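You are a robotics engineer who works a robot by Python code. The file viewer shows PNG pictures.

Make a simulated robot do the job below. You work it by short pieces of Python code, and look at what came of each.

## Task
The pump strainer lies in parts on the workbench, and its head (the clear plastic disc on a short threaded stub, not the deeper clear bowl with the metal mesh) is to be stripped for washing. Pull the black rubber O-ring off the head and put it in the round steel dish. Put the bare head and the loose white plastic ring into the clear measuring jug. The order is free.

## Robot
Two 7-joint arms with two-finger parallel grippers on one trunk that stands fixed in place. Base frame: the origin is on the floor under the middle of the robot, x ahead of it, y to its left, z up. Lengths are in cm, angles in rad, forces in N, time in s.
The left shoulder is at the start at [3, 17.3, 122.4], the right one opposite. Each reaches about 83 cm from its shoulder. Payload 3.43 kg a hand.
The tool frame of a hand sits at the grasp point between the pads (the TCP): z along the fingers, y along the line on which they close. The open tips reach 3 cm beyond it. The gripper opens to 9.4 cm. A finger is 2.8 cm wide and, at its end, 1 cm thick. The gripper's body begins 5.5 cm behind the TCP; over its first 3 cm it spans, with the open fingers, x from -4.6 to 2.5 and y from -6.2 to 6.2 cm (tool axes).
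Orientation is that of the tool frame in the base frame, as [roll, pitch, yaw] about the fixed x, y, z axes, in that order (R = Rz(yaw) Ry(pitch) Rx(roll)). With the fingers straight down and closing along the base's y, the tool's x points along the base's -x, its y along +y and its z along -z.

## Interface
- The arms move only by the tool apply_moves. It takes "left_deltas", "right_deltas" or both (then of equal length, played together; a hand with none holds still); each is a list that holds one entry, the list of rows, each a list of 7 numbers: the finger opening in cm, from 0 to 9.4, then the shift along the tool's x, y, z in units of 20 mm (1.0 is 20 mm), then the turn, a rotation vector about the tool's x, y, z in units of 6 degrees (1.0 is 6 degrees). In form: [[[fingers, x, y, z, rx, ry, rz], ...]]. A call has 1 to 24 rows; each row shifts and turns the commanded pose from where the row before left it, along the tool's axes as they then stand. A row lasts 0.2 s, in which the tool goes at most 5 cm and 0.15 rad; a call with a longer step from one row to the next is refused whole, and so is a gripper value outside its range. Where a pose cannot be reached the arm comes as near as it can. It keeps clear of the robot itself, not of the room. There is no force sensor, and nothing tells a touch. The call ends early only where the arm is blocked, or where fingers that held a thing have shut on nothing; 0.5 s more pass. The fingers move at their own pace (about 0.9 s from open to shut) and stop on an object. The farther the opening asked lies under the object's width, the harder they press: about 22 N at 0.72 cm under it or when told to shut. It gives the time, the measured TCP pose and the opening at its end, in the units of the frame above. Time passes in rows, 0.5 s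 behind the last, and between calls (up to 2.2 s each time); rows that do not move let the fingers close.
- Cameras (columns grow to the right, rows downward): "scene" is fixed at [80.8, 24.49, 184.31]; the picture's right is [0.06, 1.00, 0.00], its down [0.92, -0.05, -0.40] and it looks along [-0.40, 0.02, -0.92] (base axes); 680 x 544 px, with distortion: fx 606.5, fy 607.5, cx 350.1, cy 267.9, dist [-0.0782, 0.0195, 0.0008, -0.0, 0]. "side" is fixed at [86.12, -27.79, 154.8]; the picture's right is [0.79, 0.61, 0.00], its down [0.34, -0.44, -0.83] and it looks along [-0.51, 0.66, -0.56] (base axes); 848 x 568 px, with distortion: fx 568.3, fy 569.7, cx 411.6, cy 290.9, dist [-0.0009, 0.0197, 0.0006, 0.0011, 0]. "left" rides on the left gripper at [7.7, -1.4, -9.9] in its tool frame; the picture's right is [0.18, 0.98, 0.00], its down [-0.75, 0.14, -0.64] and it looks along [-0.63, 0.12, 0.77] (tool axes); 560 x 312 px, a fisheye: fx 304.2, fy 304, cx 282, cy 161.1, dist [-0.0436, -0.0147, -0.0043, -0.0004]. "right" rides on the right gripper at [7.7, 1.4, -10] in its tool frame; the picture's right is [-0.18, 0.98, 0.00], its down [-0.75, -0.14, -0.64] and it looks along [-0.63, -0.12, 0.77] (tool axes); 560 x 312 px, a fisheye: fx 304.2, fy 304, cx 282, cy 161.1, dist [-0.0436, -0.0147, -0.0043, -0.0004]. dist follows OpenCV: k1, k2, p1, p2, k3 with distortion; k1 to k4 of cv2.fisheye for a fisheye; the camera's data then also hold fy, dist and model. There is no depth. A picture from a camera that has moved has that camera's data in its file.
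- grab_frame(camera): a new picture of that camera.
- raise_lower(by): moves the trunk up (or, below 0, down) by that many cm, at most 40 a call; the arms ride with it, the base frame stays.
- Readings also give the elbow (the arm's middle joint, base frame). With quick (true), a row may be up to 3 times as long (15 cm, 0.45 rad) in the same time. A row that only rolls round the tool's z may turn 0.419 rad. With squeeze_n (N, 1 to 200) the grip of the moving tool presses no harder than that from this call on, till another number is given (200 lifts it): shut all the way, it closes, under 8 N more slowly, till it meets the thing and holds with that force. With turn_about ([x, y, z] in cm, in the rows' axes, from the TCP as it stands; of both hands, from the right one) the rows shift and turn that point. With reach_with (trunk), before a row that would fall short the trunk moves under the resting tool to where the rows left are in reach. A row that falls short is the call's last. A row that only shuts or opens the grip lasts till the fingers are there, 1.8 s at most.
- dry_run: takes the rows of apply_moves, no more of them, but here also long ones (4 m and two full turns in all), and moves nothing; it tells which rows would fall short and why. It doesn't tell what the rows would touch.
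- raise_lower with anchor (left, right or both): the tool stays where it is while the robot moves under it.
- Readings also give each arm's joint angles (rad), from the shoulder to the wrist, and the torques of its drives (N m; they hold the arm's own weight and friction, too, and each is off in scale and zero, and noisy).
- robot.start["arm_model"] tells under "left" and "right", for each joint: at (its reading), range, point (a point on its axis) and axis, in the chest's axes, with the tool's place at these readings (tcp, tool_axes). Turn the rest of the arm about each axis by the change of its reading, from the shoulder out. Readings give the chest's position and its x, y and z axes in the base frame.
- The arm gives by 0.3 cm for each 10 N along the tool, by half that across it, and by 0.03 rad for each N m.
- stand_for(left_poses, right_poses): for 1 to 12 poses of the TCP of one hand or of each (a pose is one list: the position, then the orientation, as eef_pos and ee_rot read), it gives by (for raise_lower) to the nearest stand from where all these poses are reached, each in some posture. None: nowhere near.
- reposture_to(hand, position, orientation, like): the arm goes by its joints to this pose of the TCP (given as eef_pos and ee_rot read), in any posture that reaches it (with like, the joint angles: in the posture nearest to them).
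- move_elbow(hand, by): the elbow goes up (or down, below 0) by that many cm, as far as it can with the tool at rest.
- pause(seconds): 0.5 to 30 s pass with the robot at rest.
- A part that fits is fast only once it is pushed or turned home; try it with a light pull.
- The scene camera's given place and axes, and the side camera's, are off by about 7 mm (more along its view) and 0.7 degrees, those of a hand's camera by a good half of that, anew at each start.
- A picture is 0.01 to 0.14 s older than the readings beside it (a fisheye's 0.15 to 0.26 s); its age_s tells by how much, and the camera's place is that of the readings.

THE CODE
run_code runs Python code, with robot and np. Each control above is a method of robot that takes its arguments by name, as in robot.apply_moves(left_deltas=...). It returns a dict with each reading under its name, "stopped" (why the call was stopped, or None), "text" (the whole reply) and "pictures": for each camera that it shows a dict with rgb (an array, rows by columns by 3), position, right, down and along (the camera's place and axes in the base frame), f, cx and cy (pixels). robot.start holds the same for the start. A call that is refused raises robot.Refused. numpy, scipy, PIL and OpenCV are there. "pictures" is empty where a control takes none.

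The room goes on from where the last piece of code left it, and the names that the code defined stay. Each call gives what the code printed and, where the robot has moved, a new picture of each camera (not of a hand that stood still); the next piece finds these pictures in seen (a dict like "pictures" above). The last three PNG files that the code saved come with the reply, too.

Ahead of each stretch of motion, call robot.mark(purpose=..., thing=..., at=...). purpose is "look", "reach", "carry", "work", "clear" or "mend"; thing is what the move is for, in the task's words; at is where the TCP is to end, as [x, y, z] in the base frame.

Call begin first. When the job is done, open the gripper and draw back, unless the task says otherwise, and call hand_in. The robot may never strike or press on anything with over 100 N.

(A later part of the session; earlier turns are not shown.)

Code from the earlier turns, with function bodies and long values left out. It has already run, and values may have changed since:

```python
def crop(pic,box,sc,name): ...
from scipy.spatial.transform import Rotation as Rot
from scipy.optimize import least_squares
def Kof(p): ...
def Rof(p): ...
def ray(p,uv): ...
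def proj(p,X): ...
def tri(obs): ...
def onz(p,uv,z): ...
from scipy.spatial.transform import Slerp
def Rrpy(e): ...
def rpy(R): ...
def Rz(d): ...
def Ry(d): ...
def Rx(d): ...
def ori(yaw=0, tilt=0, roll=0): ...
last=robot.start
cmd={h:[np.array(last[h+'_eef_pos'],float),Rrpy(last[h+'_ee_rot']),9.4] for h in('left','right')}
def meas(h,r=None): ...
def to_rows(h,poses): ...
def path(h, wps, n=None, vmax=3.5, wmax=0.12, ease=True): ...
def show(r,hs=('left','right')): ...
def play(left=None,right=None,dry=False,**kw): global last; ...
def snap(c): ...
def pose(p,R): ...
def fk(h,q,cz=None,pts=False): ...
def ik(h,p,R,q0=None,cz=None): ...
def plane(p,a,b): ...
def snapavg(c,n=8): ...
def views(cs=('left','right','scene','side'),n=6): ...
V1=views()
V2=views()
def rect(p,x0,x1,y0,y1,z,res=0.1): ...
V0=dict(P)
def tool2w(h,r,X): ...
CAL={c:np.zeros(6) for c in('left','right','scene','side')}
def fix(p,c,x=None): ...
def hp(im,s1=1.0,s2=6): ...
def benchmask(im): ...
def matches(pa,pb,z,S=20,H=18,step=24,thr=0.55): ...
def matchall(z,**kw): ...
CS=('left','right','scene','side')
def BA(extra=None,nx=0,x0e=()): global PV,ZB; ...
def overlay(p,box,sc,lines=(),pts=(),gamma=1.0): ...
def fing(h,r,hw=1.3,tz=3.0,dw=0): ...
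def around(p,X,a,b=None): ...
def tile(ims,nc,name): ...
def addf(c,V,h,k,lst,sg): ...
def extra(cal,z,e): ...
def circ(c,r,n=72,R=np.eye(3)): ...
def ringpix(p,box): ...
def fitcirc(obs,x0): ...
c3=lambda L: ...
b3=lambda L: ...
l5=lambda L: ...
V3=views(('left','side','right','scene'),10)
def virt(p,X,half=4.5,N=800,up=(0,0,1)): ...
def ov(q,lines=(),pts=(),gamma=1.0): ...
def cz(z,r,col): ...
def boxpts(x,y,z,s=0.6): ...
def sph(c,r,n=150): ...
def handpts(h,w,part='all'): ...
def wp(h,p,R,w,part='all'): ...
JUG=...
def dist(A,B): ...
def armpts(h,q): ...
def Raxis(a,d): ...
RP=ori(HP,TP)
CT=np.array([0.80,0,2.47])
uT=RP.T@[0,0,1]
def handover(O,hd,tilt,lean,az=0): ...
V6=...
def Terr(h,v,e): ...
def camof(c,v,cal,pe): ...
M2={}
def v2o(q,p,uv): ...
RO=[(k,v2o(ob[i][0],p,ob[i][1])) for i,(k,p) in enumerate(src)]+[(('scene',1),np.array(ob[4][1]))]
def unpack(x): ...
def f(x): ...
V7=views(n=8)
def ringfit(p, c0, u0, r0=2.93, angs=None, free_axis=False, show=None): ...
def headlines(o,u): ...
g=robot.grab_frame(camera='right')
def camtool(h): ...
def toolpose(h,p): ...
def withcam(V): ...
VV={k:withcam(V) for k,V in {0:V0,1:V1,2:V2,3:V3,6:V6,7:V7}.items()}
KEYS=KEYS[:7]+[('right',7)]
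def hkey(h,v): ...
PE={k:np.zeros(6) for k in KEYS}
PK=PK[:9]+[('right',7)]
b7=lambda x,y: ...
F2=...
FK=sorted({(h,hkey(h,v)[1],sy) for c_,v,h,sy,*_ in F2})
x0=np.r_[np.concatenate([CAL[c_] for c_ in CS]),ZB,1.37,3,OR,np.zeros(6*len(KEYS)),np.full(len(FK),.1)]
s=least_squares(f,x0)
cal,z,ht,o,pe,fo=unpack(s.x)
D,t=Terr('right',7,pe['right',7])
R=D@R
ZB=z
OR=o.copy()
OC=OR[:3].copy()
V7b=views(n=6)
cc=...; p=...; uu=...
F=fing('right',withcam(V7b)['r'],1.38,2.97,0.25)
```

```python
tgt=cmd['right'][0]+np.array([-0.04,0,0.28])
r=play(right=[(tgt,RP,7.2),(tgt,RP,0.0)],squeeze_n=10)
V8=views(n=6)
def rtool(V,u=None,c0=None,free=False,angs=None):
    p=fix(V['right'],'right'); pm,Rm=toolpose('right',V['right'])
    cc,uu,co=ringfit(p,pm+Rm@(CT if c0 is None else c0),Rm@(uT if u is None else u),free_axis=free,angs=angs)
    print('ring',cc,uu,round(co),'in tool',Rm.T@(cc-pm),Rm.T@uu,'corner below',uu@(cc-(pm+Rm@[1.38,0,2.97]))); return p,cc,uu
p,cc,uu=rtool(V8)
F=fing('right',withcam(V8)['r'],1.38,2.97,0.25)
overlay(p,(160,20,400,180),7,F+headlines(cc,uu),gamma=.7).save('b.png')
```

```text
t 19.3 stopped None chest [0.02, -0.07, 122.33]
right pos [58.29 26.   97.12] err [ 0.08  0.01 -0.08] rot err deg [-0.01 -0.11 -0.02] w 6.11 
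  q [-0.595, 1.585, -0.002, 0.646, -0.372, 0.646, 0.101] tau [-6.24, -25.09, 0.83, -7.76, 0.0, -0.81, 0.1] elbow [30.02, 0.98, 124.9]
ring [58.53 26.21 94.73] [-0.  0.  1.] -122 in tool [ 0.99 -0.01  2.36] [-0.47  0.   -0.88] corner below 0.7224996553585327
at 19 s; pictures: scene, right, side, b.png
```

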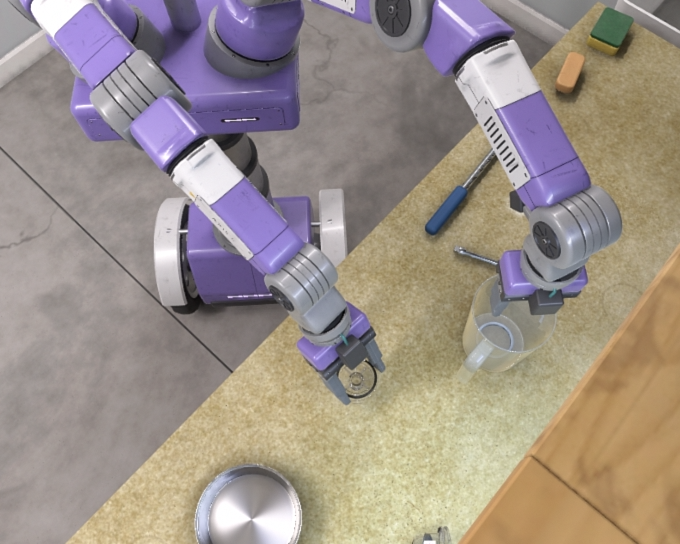

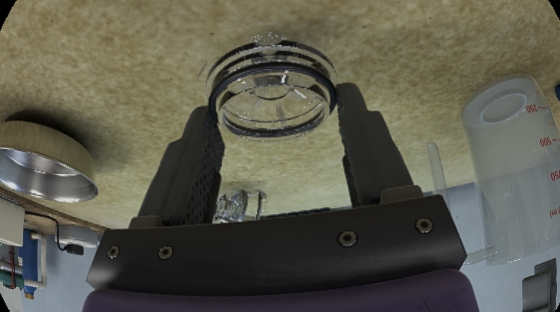

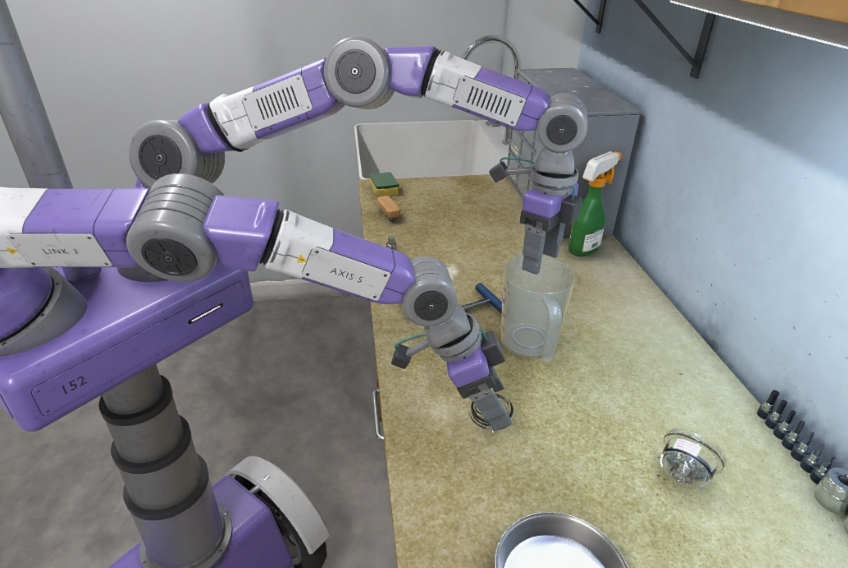

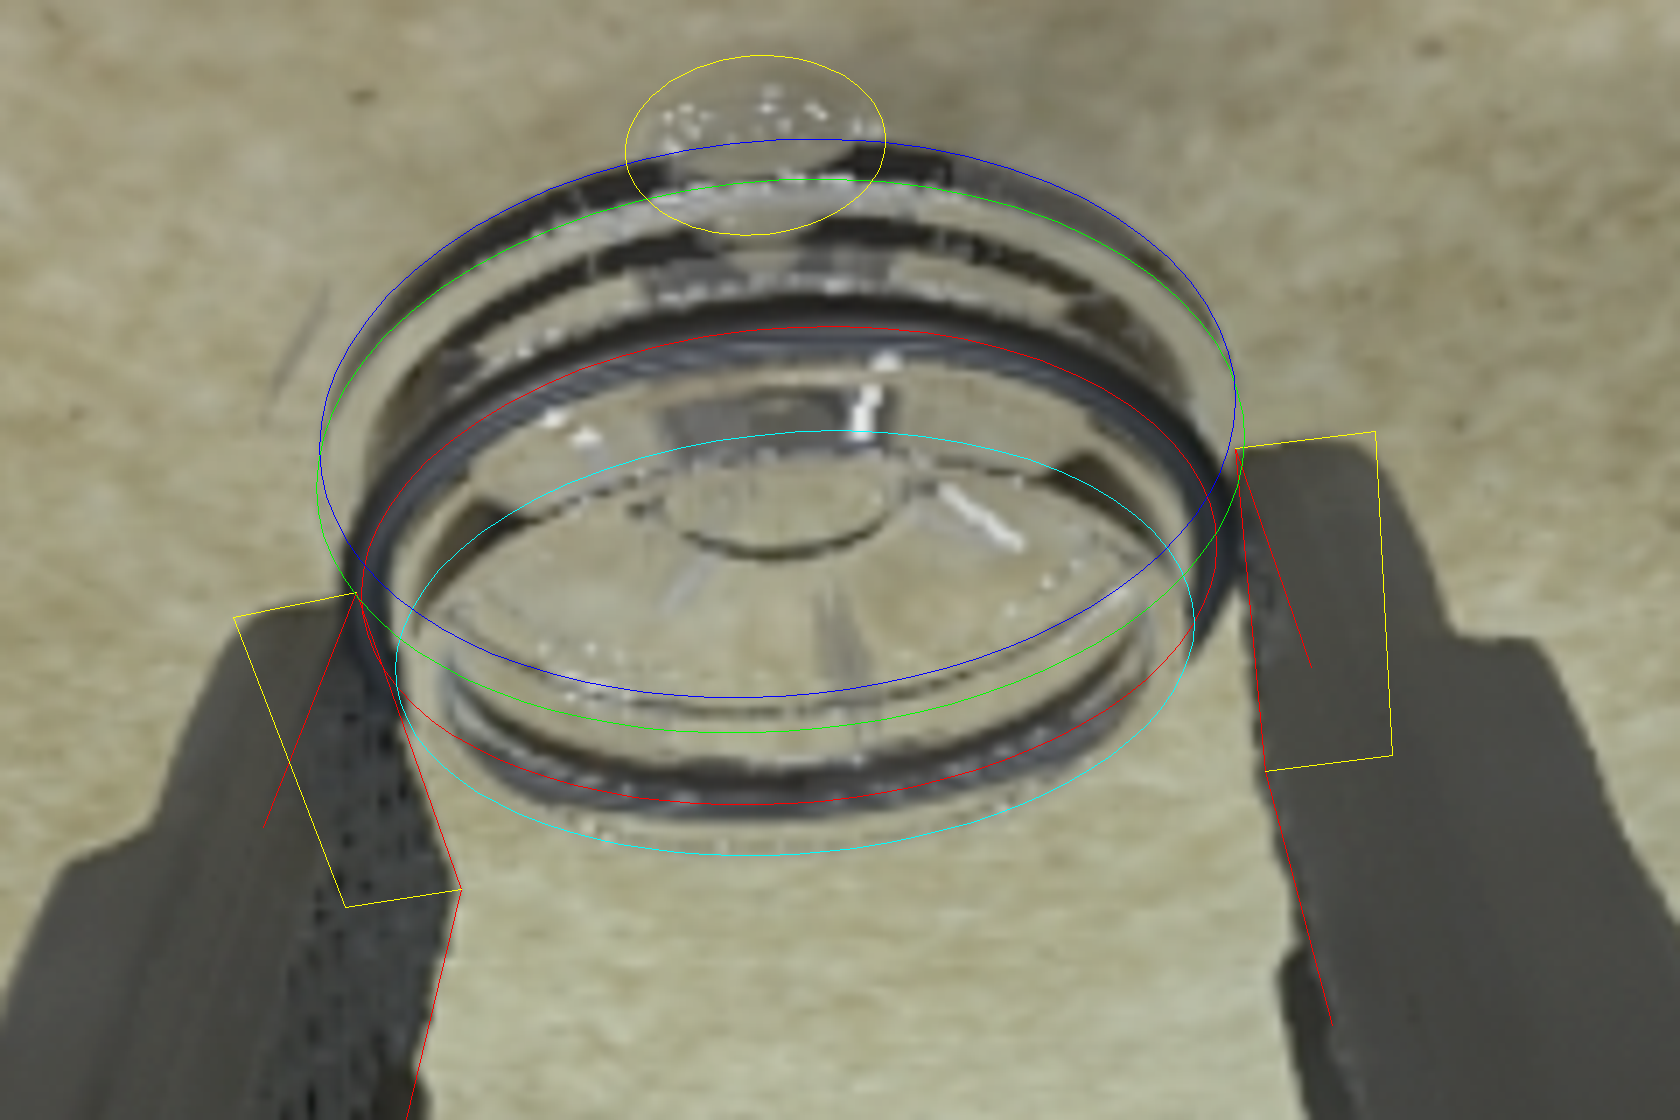

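```python
CT=np.array([0.97,0,2.36])
PR,RR,PL,RL,u=handover(np.array([62,20.5,103.]),38,42,28,3)
preL=PL-5.0*RL[:,2]
N=14
psR=path('right',[(cmd['right'][0]+[0,0,2.5],Raxis([1,1,0],2)@RP,0),(PR,RR,0)],n=N,vmax=1.2,wmax=0.07)
sl=Slerp([0,1],Rot.from_matrix([cmd['left'][1],RL]))
psL=path('left',[([54.5,35,109],sl(0.6).as_matrix(),5.0),(preL,RL,4.6)],n=N)
qr=last['right_joint angles'];ql=last['left_joint angles']
for a,b in zip(psR,psL):
    qr,er=ik('right',a[0],a[1],qr);ql,el=ik('left',b[0],b[1],ql)
    A=wp('right',a[0],a[1],6.2);B=wp('left',*b)
    print(a[0],b[0],round(er+el,3),'hands %.1f jug %.1f armjug %.1f zmin %.1f'%(dist(A,B),dist(B,JUG),dist(armpts('left',ql),JUG),B[:,2].min()),round(qr[3],2))
print(ql,u)
d=play(left=psL,right=psR,dry=True)
```

```text
[58.21 25.99 97.71] [ 52.83  47.87 109.5 ] 0.0 hands 14.9 jug 2.1 armjug 21.4 zmin 106.4 0.67
[58.21 25.99 98.7 ] [ 52.91  46.03 109.48] 0.0 hands 12.9 jug 1.8 armjug 21.0 zmin 106.2 0.68
[58.21 25.99 99.56] [ 53.05  44.21 109.45] 0.0 hands 10.9 jug 2.3 armjug 20.5 zmin 106.1 0.68
[ 58.23  25.94 100.27] [ 53.25  42.42 109.4 ] 0.0 hands 9.2 jug 2.2 armjug 19.9 zmin 106.0 0.73
[ 58.34  25.74 100.96] [ 53.49  40.66 109.33] 0.0 hands 7.8 jug 1.3 armjug 19.3 zmin 105.9 0.79
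[ 58.53  25.4  101.63] [ 53.77  38.92 109.25] 0.0 hands 6.3 jug 1.9 armjug 18.6 zmin 105.8 0.84
[ 58.79  24.92 102.27] [ 54.08  37.2  109.15] 0.0 hands 5.1 jug 2.8 armjug 17.8 zmin 105.8 0.88
[ 59.13  24.32 102.86] [ 54.4   35.5  109.04] 0.0 hands 4.1 jug 3.5 armjug 16.9 zmin 105.8 0.92
[ 59.53  23.6  103.42] [ 54.77  33.83 108.78] 0.0 hands 3.4 jug 4.9 armjug 15.7 zmin 105.5 0.96
[ 59.99  22.76 103.91] [ 55.26  32.19 108.07] 0.0 hands 2.6 jug 5.5 armjug 14.0 zmin 104.8 0.99
[ 60.5   21.83 104.35] [ 55.87  30.58 107.01] 0.0 hands 1.7 jug 4.0 armjug 11.8 zmin 103.7 1.01
[ 61.07  20.79 104.72] [ 56.55  28.99 105.7 ] 0.0 hands 1.3 jug 3.3 armjug 9.4 zmin 102.1 1.03
[ 61.69  19.67 105.01] [ 57.3   27.43 104.27] 0.0 hands 1.6 jug 3.4 armjug 6.8 zmin 99.6 1.04
[ 62.02  19.08 105.12] [ 57.68  26.66 103.54] 0.0 hands 1.8 jug 3.6 armjug 5.4 zmin 98.3 1.05
[ 1.14  1.15  1.02  1.55 -0.15  0.48 -1.8 ] [ 0.09 -0.51  0.86]
every row is in reach
at 19 s; pictures: scene, side
```

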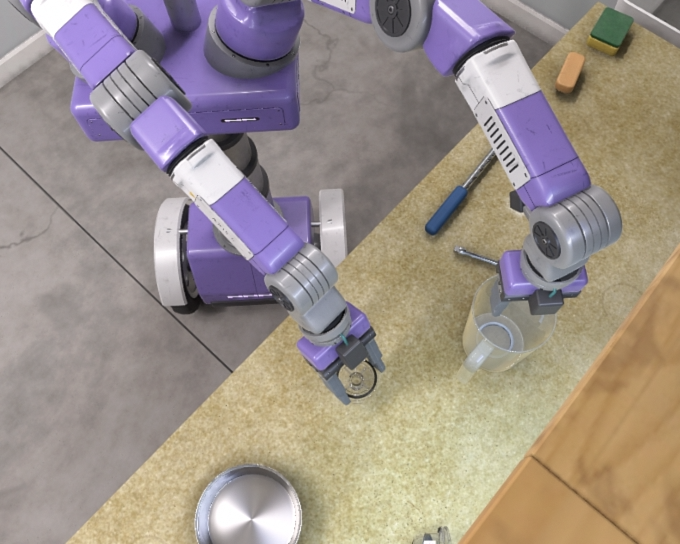

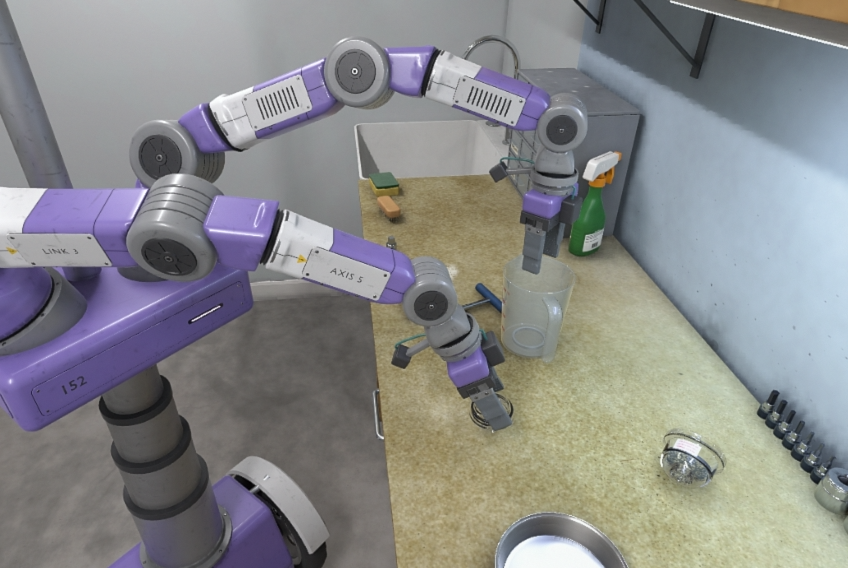

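```python
N=15
psR=path('right',[(cmd['right'][0]+[0,0,2.5],Raxis([1,1,0],2)@RP,0),(PR,RR,0)],n=11,vmax=1.2,wmax=0.07); psR+= [psR[-1]]*(N-11)
psL=path('left',[([54.0,36,110.2],sl(0.6).as_matrix(),5.0),(preL,RL,4.6)],n=N)
ok=True
for a,b in zip(psR,psL):
    A=wp('right',a[0],a[1],6.2);B=wp('left',*b); d1,d2=dist(A,B),dist(B,JUG); print('%.1f/%.1f'%(d1,d2),end=' '); ok&=d1>1.5 and d2>1.5
if ok:
    robot.mark(purpose='carry',thing='head, held by its O-ring, to the left hand',at=[float(x) for x in PR])
    r=play(left=psL,right=psR)
    V9=views(n=6)
    p,cc,uu=rtool(V9)
    F=fing('right',withcam(V9)['r'],1.38,2.97,0.25)
    overlay(p,(160,20,400,180),6,F+headlines(cc,uu),gamma=.7).save('b.png')
    FL=fing('left',withcam(V9)['r'],1.38,2.97,0.25)
    overlay(fix(V9['left'],'left'),(160,0,400,180),6,F+FL+headlines(cc,uu),gamma=.7).save('a.png')
```

```text
15.1/2.3 13.5/2.2 12.0/2.3 10.8/3.0 9.7/2.6 8.8/2.2 8.2/2.7 7.9/3.7 7.9/4.2 7.8/5.2 6.8/5.6 5.0/4.0 3.3/3.1 2.2/3.3 1.8/3.6 t 22.7 stopped None chest [0.03, -0.08, 122.33]
left pos [ 57.68  26.77 103.54] err [ 0.    0.11 -0.  ] rot err deg [-0.07  0.01  0.03] w 4.77 
  q [1.121, 1.131, 0.981, 1.539, -0.059, 0.483, -1.871] tau [-4.26, -16.0, 7.84, -1.03, 0.71, 0.09, -0.11] elbow [18.6, 45.61, 124.65]
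right pos [ 62.14  19.11 105.3 ] err [0.12 0.03 0.18] rot err deg [ 0.08 -0.21  0.15] w 6.11 
  q [-0.141, 1.319, 0.459, 1.038, -0.192, 0.393, -0.209] tau [-6.71, -22.53, 4.68, -6.09, 0.33, -0.77, -0.01] elbow [34.38, -13.24, 129.27]
ring [ 62.05  20.69 103.03] [ 0.09 -0.51  0.86] -130 in tool [0.99 0.   2.43] [-0.47 -0.   -0.88] corner below 0.6595926315266387
at 23 s; pictures: scene, right, left, side, b.png, a.png
```

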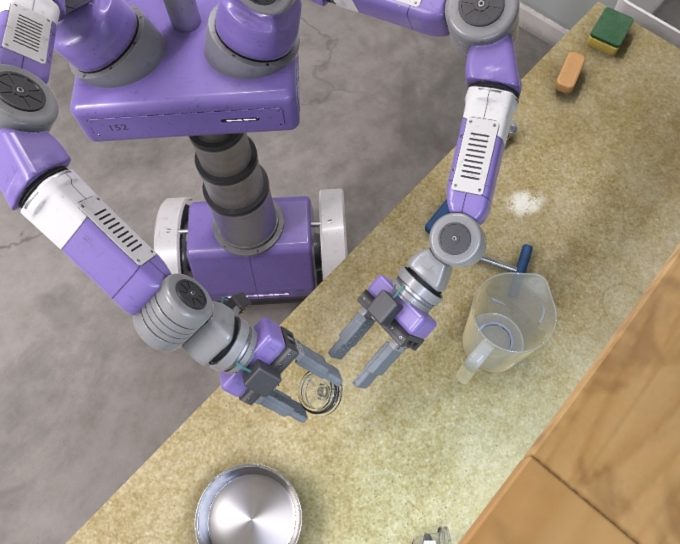

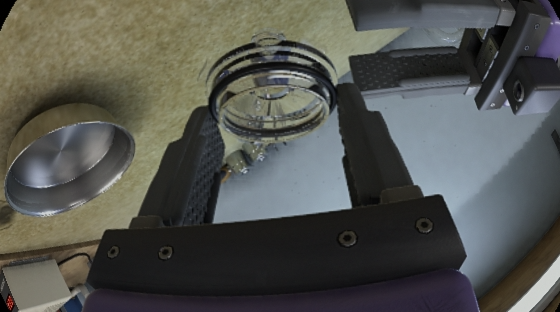

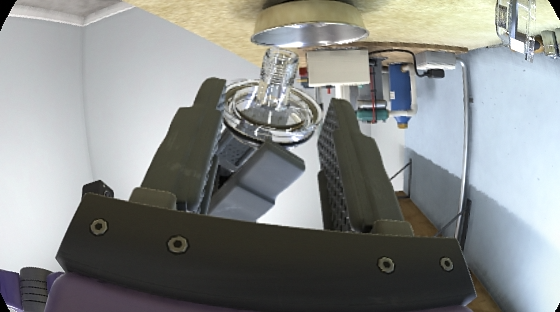

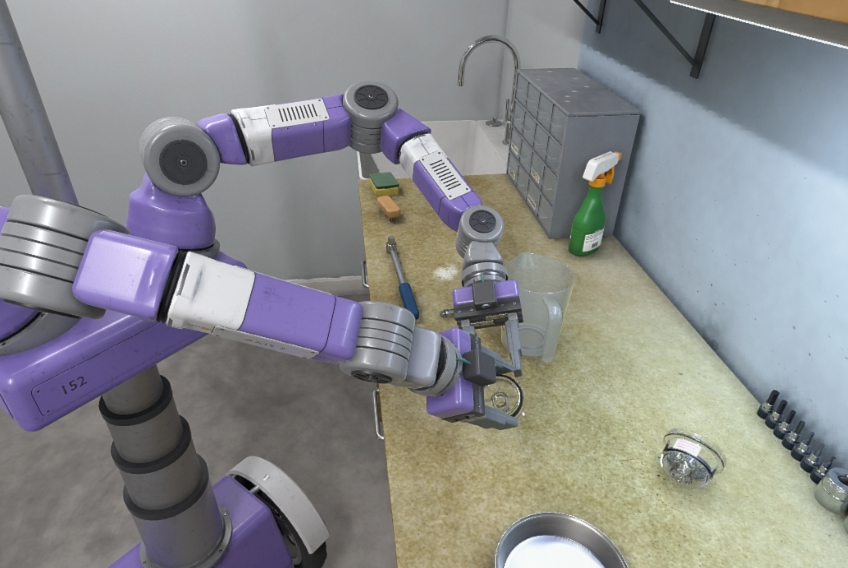

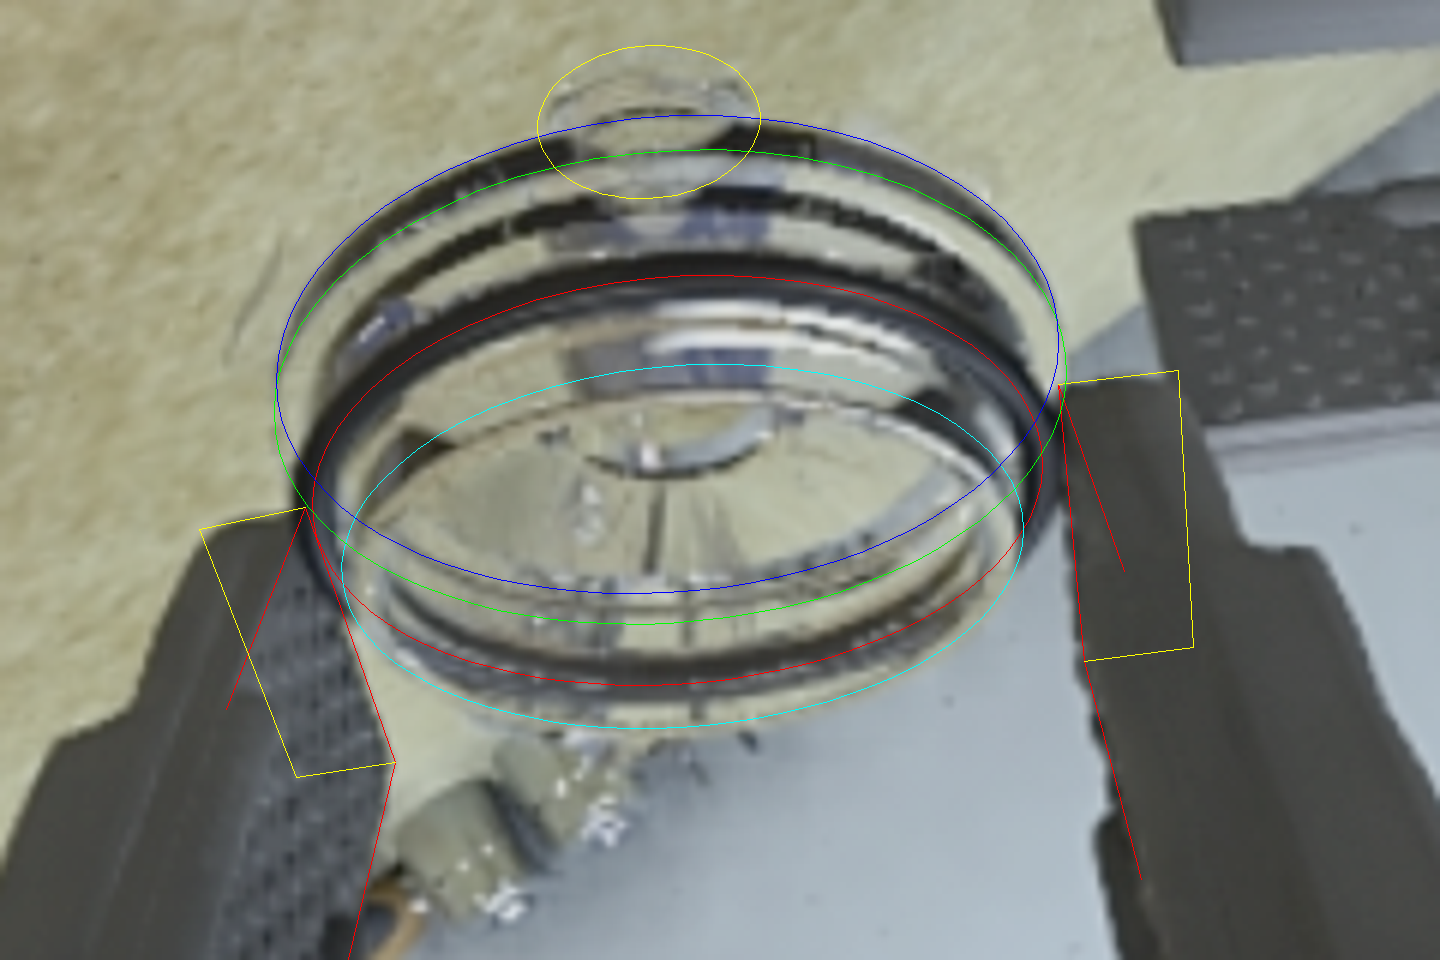

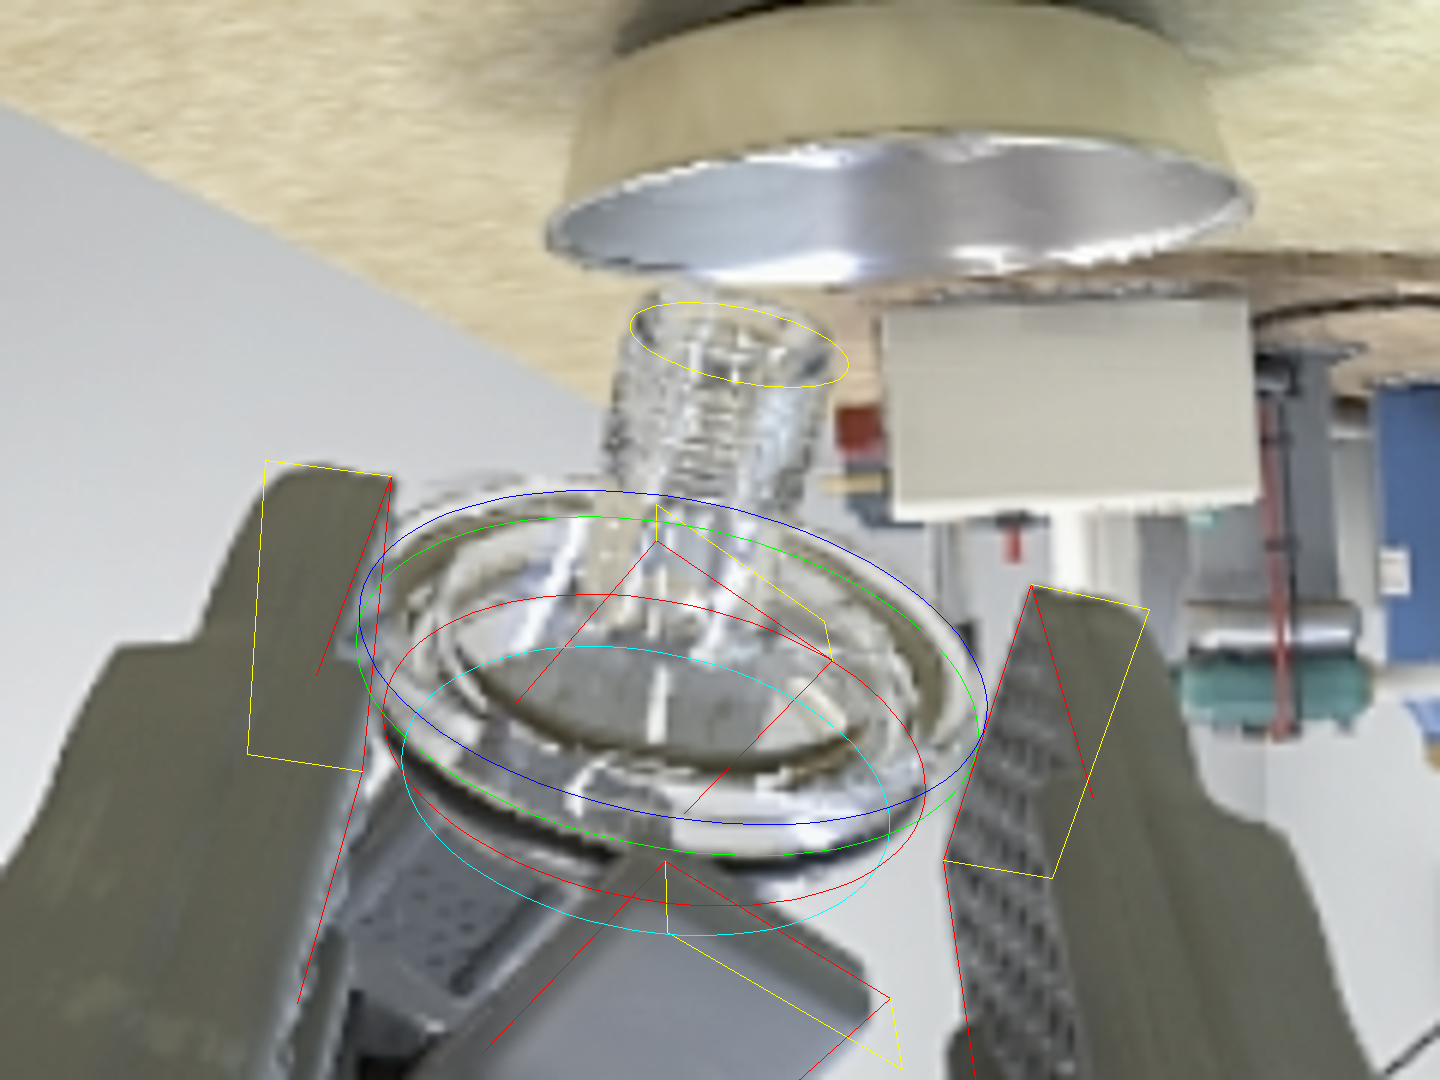

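```python
S=cc-uu*3.8-0.08*RL[:,1]
PL=S-RL[:,2]*1.9
robot.mark(purpose='reach',thing='threaded stub of the head',at=[float(x) for x in PL])
r=play(left=path('left',[(PL,RL,3.2)],n=4))
V10=views(n=6)
p,cc,uu=rtool(V10)
W=withcam(V10)['r'];F=fing('right',W,1.38,2.97,0.25);FL=fing('left',W,1.38,2.97,0.25)
overlay(p,(160,0,400,180),6,F+FL+headlines(cc,uu),gamma=.7).save('b.png')
overlay(fix(V10['left'],'left'),(160,40,400,220),6,F+FL+headlines(cc,uu),gamma=.8).save('a.png')
pl,Rl=meas('left',W);print(Rl.T@(cc-pl),Rl.T@uu)
```

```text
t 24.0 stopped None chest [0.01, -0.08, 122.33]
left pos [ 60.51  23.87 100.56] err [-0.03  0.02 -0.06] rot err deg [0.04 0.06 0.21] w 3.15 
  q [1.012, 1.227, 0.937, 1.44, -0.082, 0.438, -1.871] tau [-4.96, -15.82, 7.77, -1.1, 0.67, 0.22, -0.07] elbow [22.09, 43.87, 122.2]
ring [ 62.02  20.67 103.05] [ 0.09 -0.51  0.86] -119 in tool [1.  0.  2.4] [-0.47 -0.   -0.88] corner below 0.6816961527594648
[-3.73  0.04  1.75] [-1. -0. -0.]
at 24 s; pictures: scene, left, side, b.png, a.png
```

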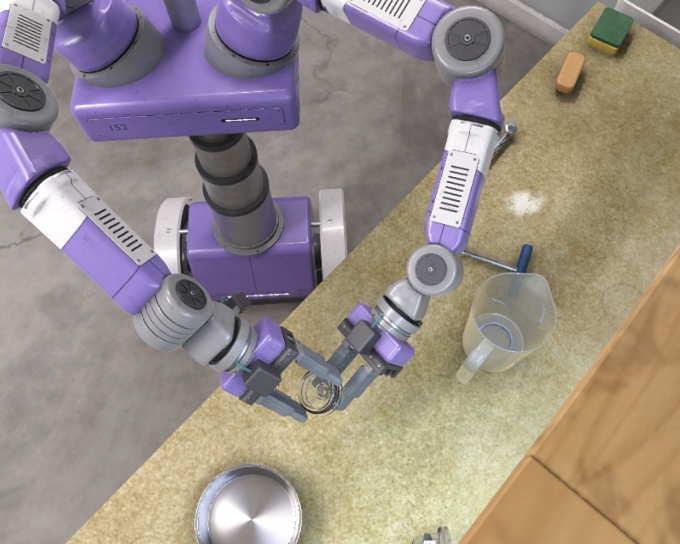

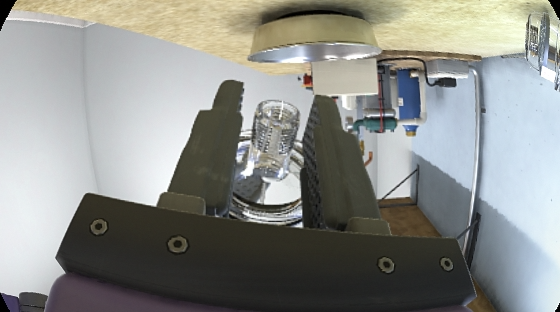

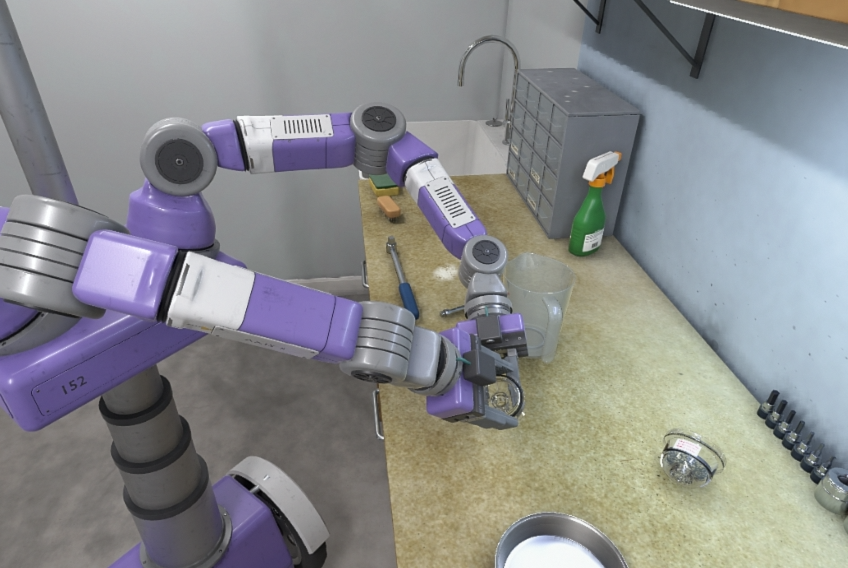

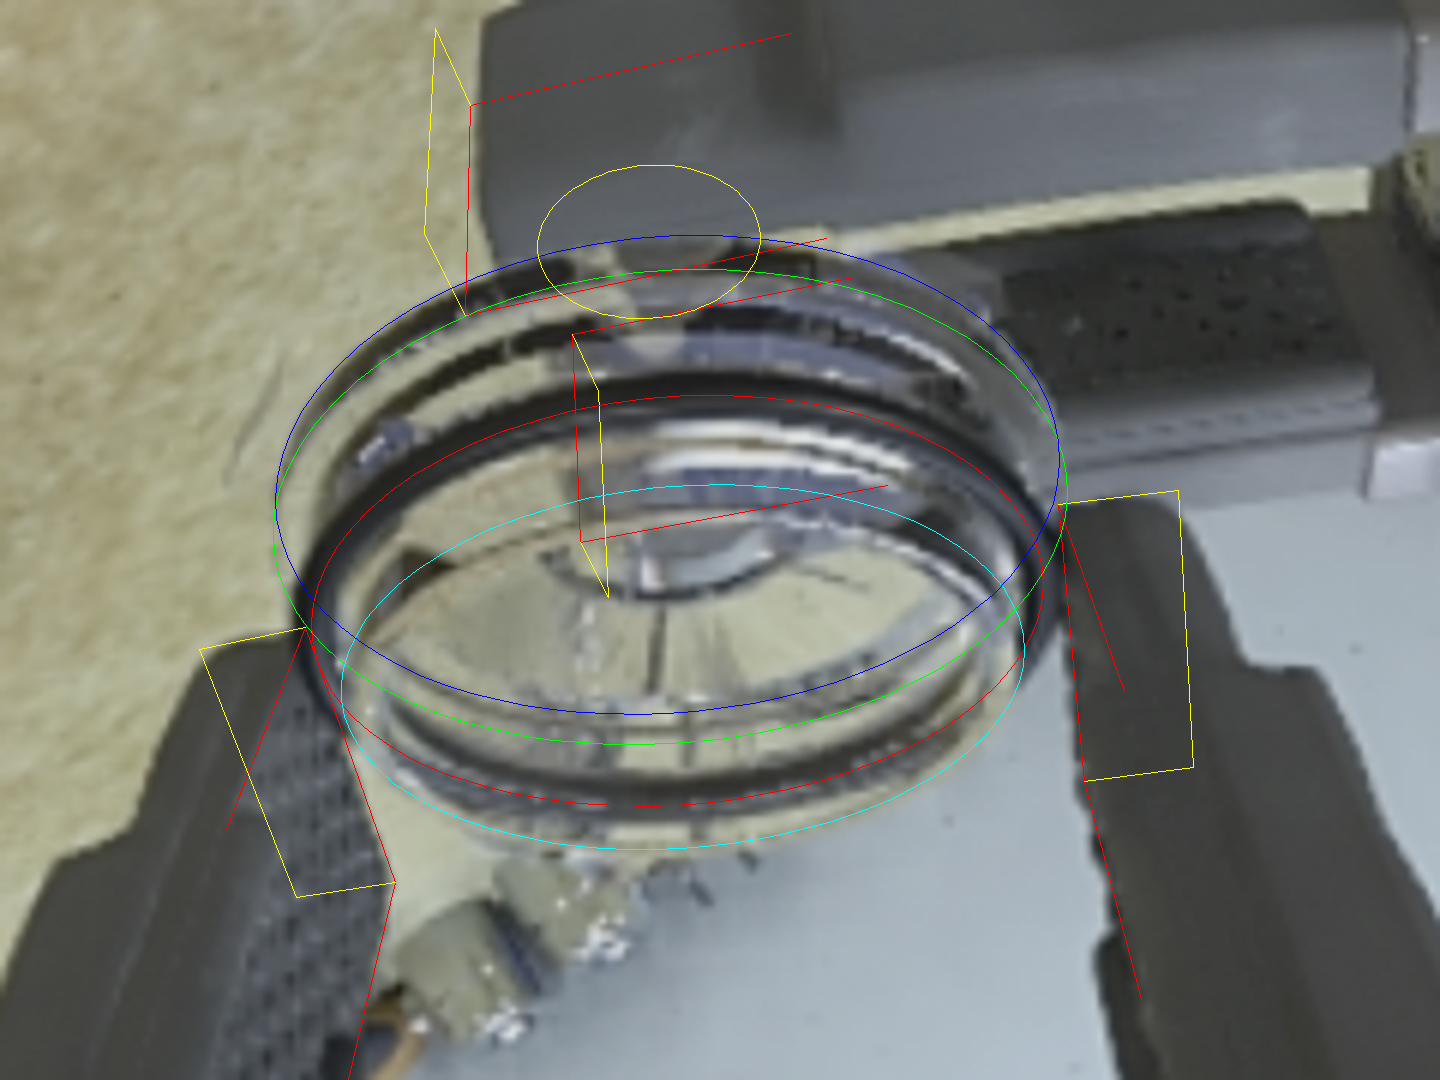

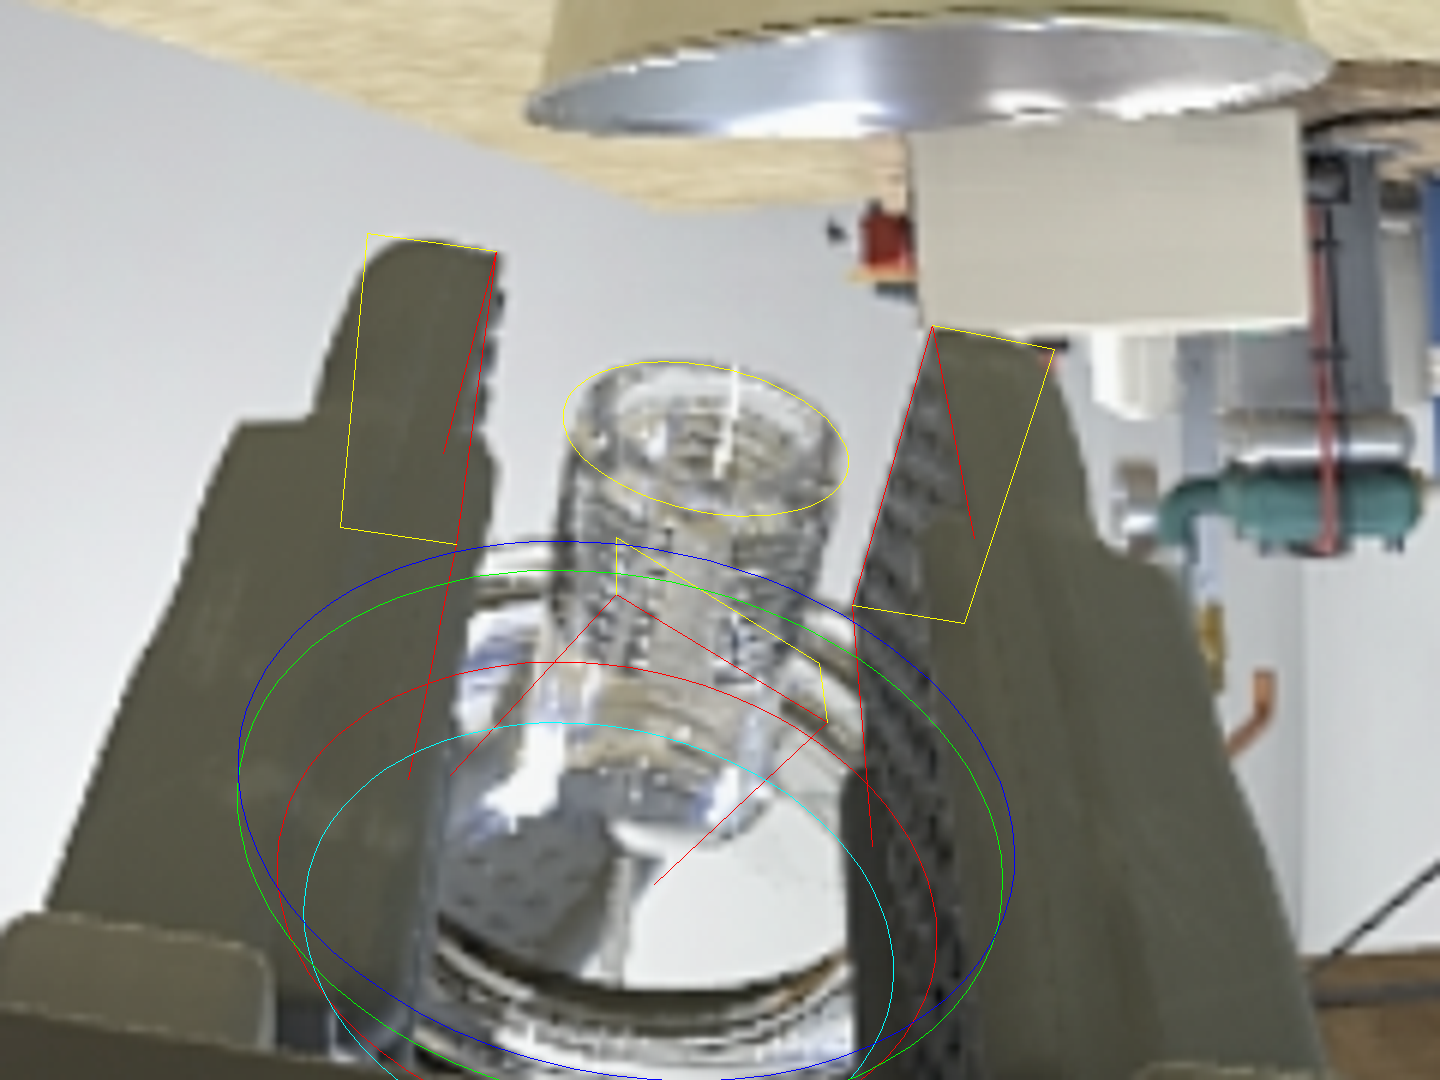

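```python
r=play(left=[(PL,RL,0.0)],squeeze_n=25); show(r,['right']); rA=r
def wrench(h,r,r0):
    pf,_,J=fk(h,r[h+'_joint angles'],pts=True); Jv=np.array([np.cross(a,(pf-p_)/100) for p_,a in J])
    dt=np.array(r[h+'_joint torques'])-np.array(r0[h+'_joint torques']); w=1/np.array([.5,.7,.4,.5,.1,.1,.1])
    return np.linalg.lstsq(Jv*w[:,None],dt*w,rcond=None)[0]
if 1.5<r['left_width']<2.4:
    U=u.copy(); P0=cmd['right'][0].copy()
    robot.mark(purpose='work',thing='pull the black rubber O-ring off the head',at=[float(x) for x in P0+U*3])
    r=play(right=[(P0+U*d,RR,0.0) for d in(0,0.05,0.2,0.35,0.5,0.65,0.8)],squeeze_n=20); show(r,['left'])
    print('force R',wrench('right',r,rA),'L',wrench('left',r,rA))
    V11=views(n=4)
    p,cc,uu=rtool(V11)
    W=withcam(V11)['r'];F=fing('right',W,1.38,2.97,0.25);FL=fing('left',W,1.38,2.97,0.25)
    overlay(p,(160,0,400,180),6,headlines(cc,uu)[:3],gamma=.7).save('b.png')
    overlay(fix(V11['left'],'left'),(160,60,400,240),6,headlines(cc,uu)[3:],gamma=.8).save('a.png')
```

```text
t 24.5 stopped None chest [0.02, -0.07, 122.33]
left pos [ 60.54  23.91 100.57] err [ 0.    0.06 -0.05] rot err deg [-0.02  0.05  0.32] w 1.96 
  q [1.012, 1.227, 0.937, 1.438, -0.08, 0.438, -1.869] tau [-5.4, -15.75, 7.32, 0.1, 0.53, 0.41, -0.1] elbow [22.09, 43.87, 122.2]
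t 24.5 stopped None chest [0.02, -0.07, 122.33]
right pos [ 62.05  19.   105.19] err [ 0.03 -0.08  0.07] rot err deg [-0.05 -0.07  0.08] w 6.11 
  q [-0.14, 1.318, 0.461, 1.038, -0.192, 0.394, -0.209] tau [-7.25, -24.37, 4.53, -6.86, 0.36, -1.07, 0.09] elbow [34.38, -13.24, 129.27]
t 26.4 stopped None chest [0.02, -0.07, 122.33]
right pos [ 62.16  18.66 105.81] err [ 0.07 -0.02  0.  ] rot err deg [-0.05 -0.07  0.08] w 6.05 
  q [-0.134, 1.302, 0.461, 1.049, -0.19, 0.401, -0.209] tau [-7.08, -22.57, 4.26, -6.41, 0.34, -0.68, 0.06] elbow [34.5, -13.57, 129.62]
t 26.4 stopped None chest [0.02, -0.07, 122.33]
left pos [ 60.5   23.87 100.55] err [-0.04  0.02 -0.07] rot err deg [0.05 0.03 0.2 ] w 1.96 
  q [1.012, 1.227, 0.937, 1.44, -0.082, 0.438, -1.871] tau [-5.18, -16.36, 7.45, -0.92, 0.61, 0.08, -0.06] elbow [22.09, 43.87, 122.2]
force R [-1.08  0.08 -1.76] L [1.29 1.09 0.41]
ring [ 62.11  20.29 103.7 ] [ 0.09 -0.51  0.86] -141 in tool [ 0.96 -0.02  2.47] [-0.47  0.   -0.88] corner below 0.6379923248142955
at 26 s; pictures: scene, right, left, side, b.png, a.png
```

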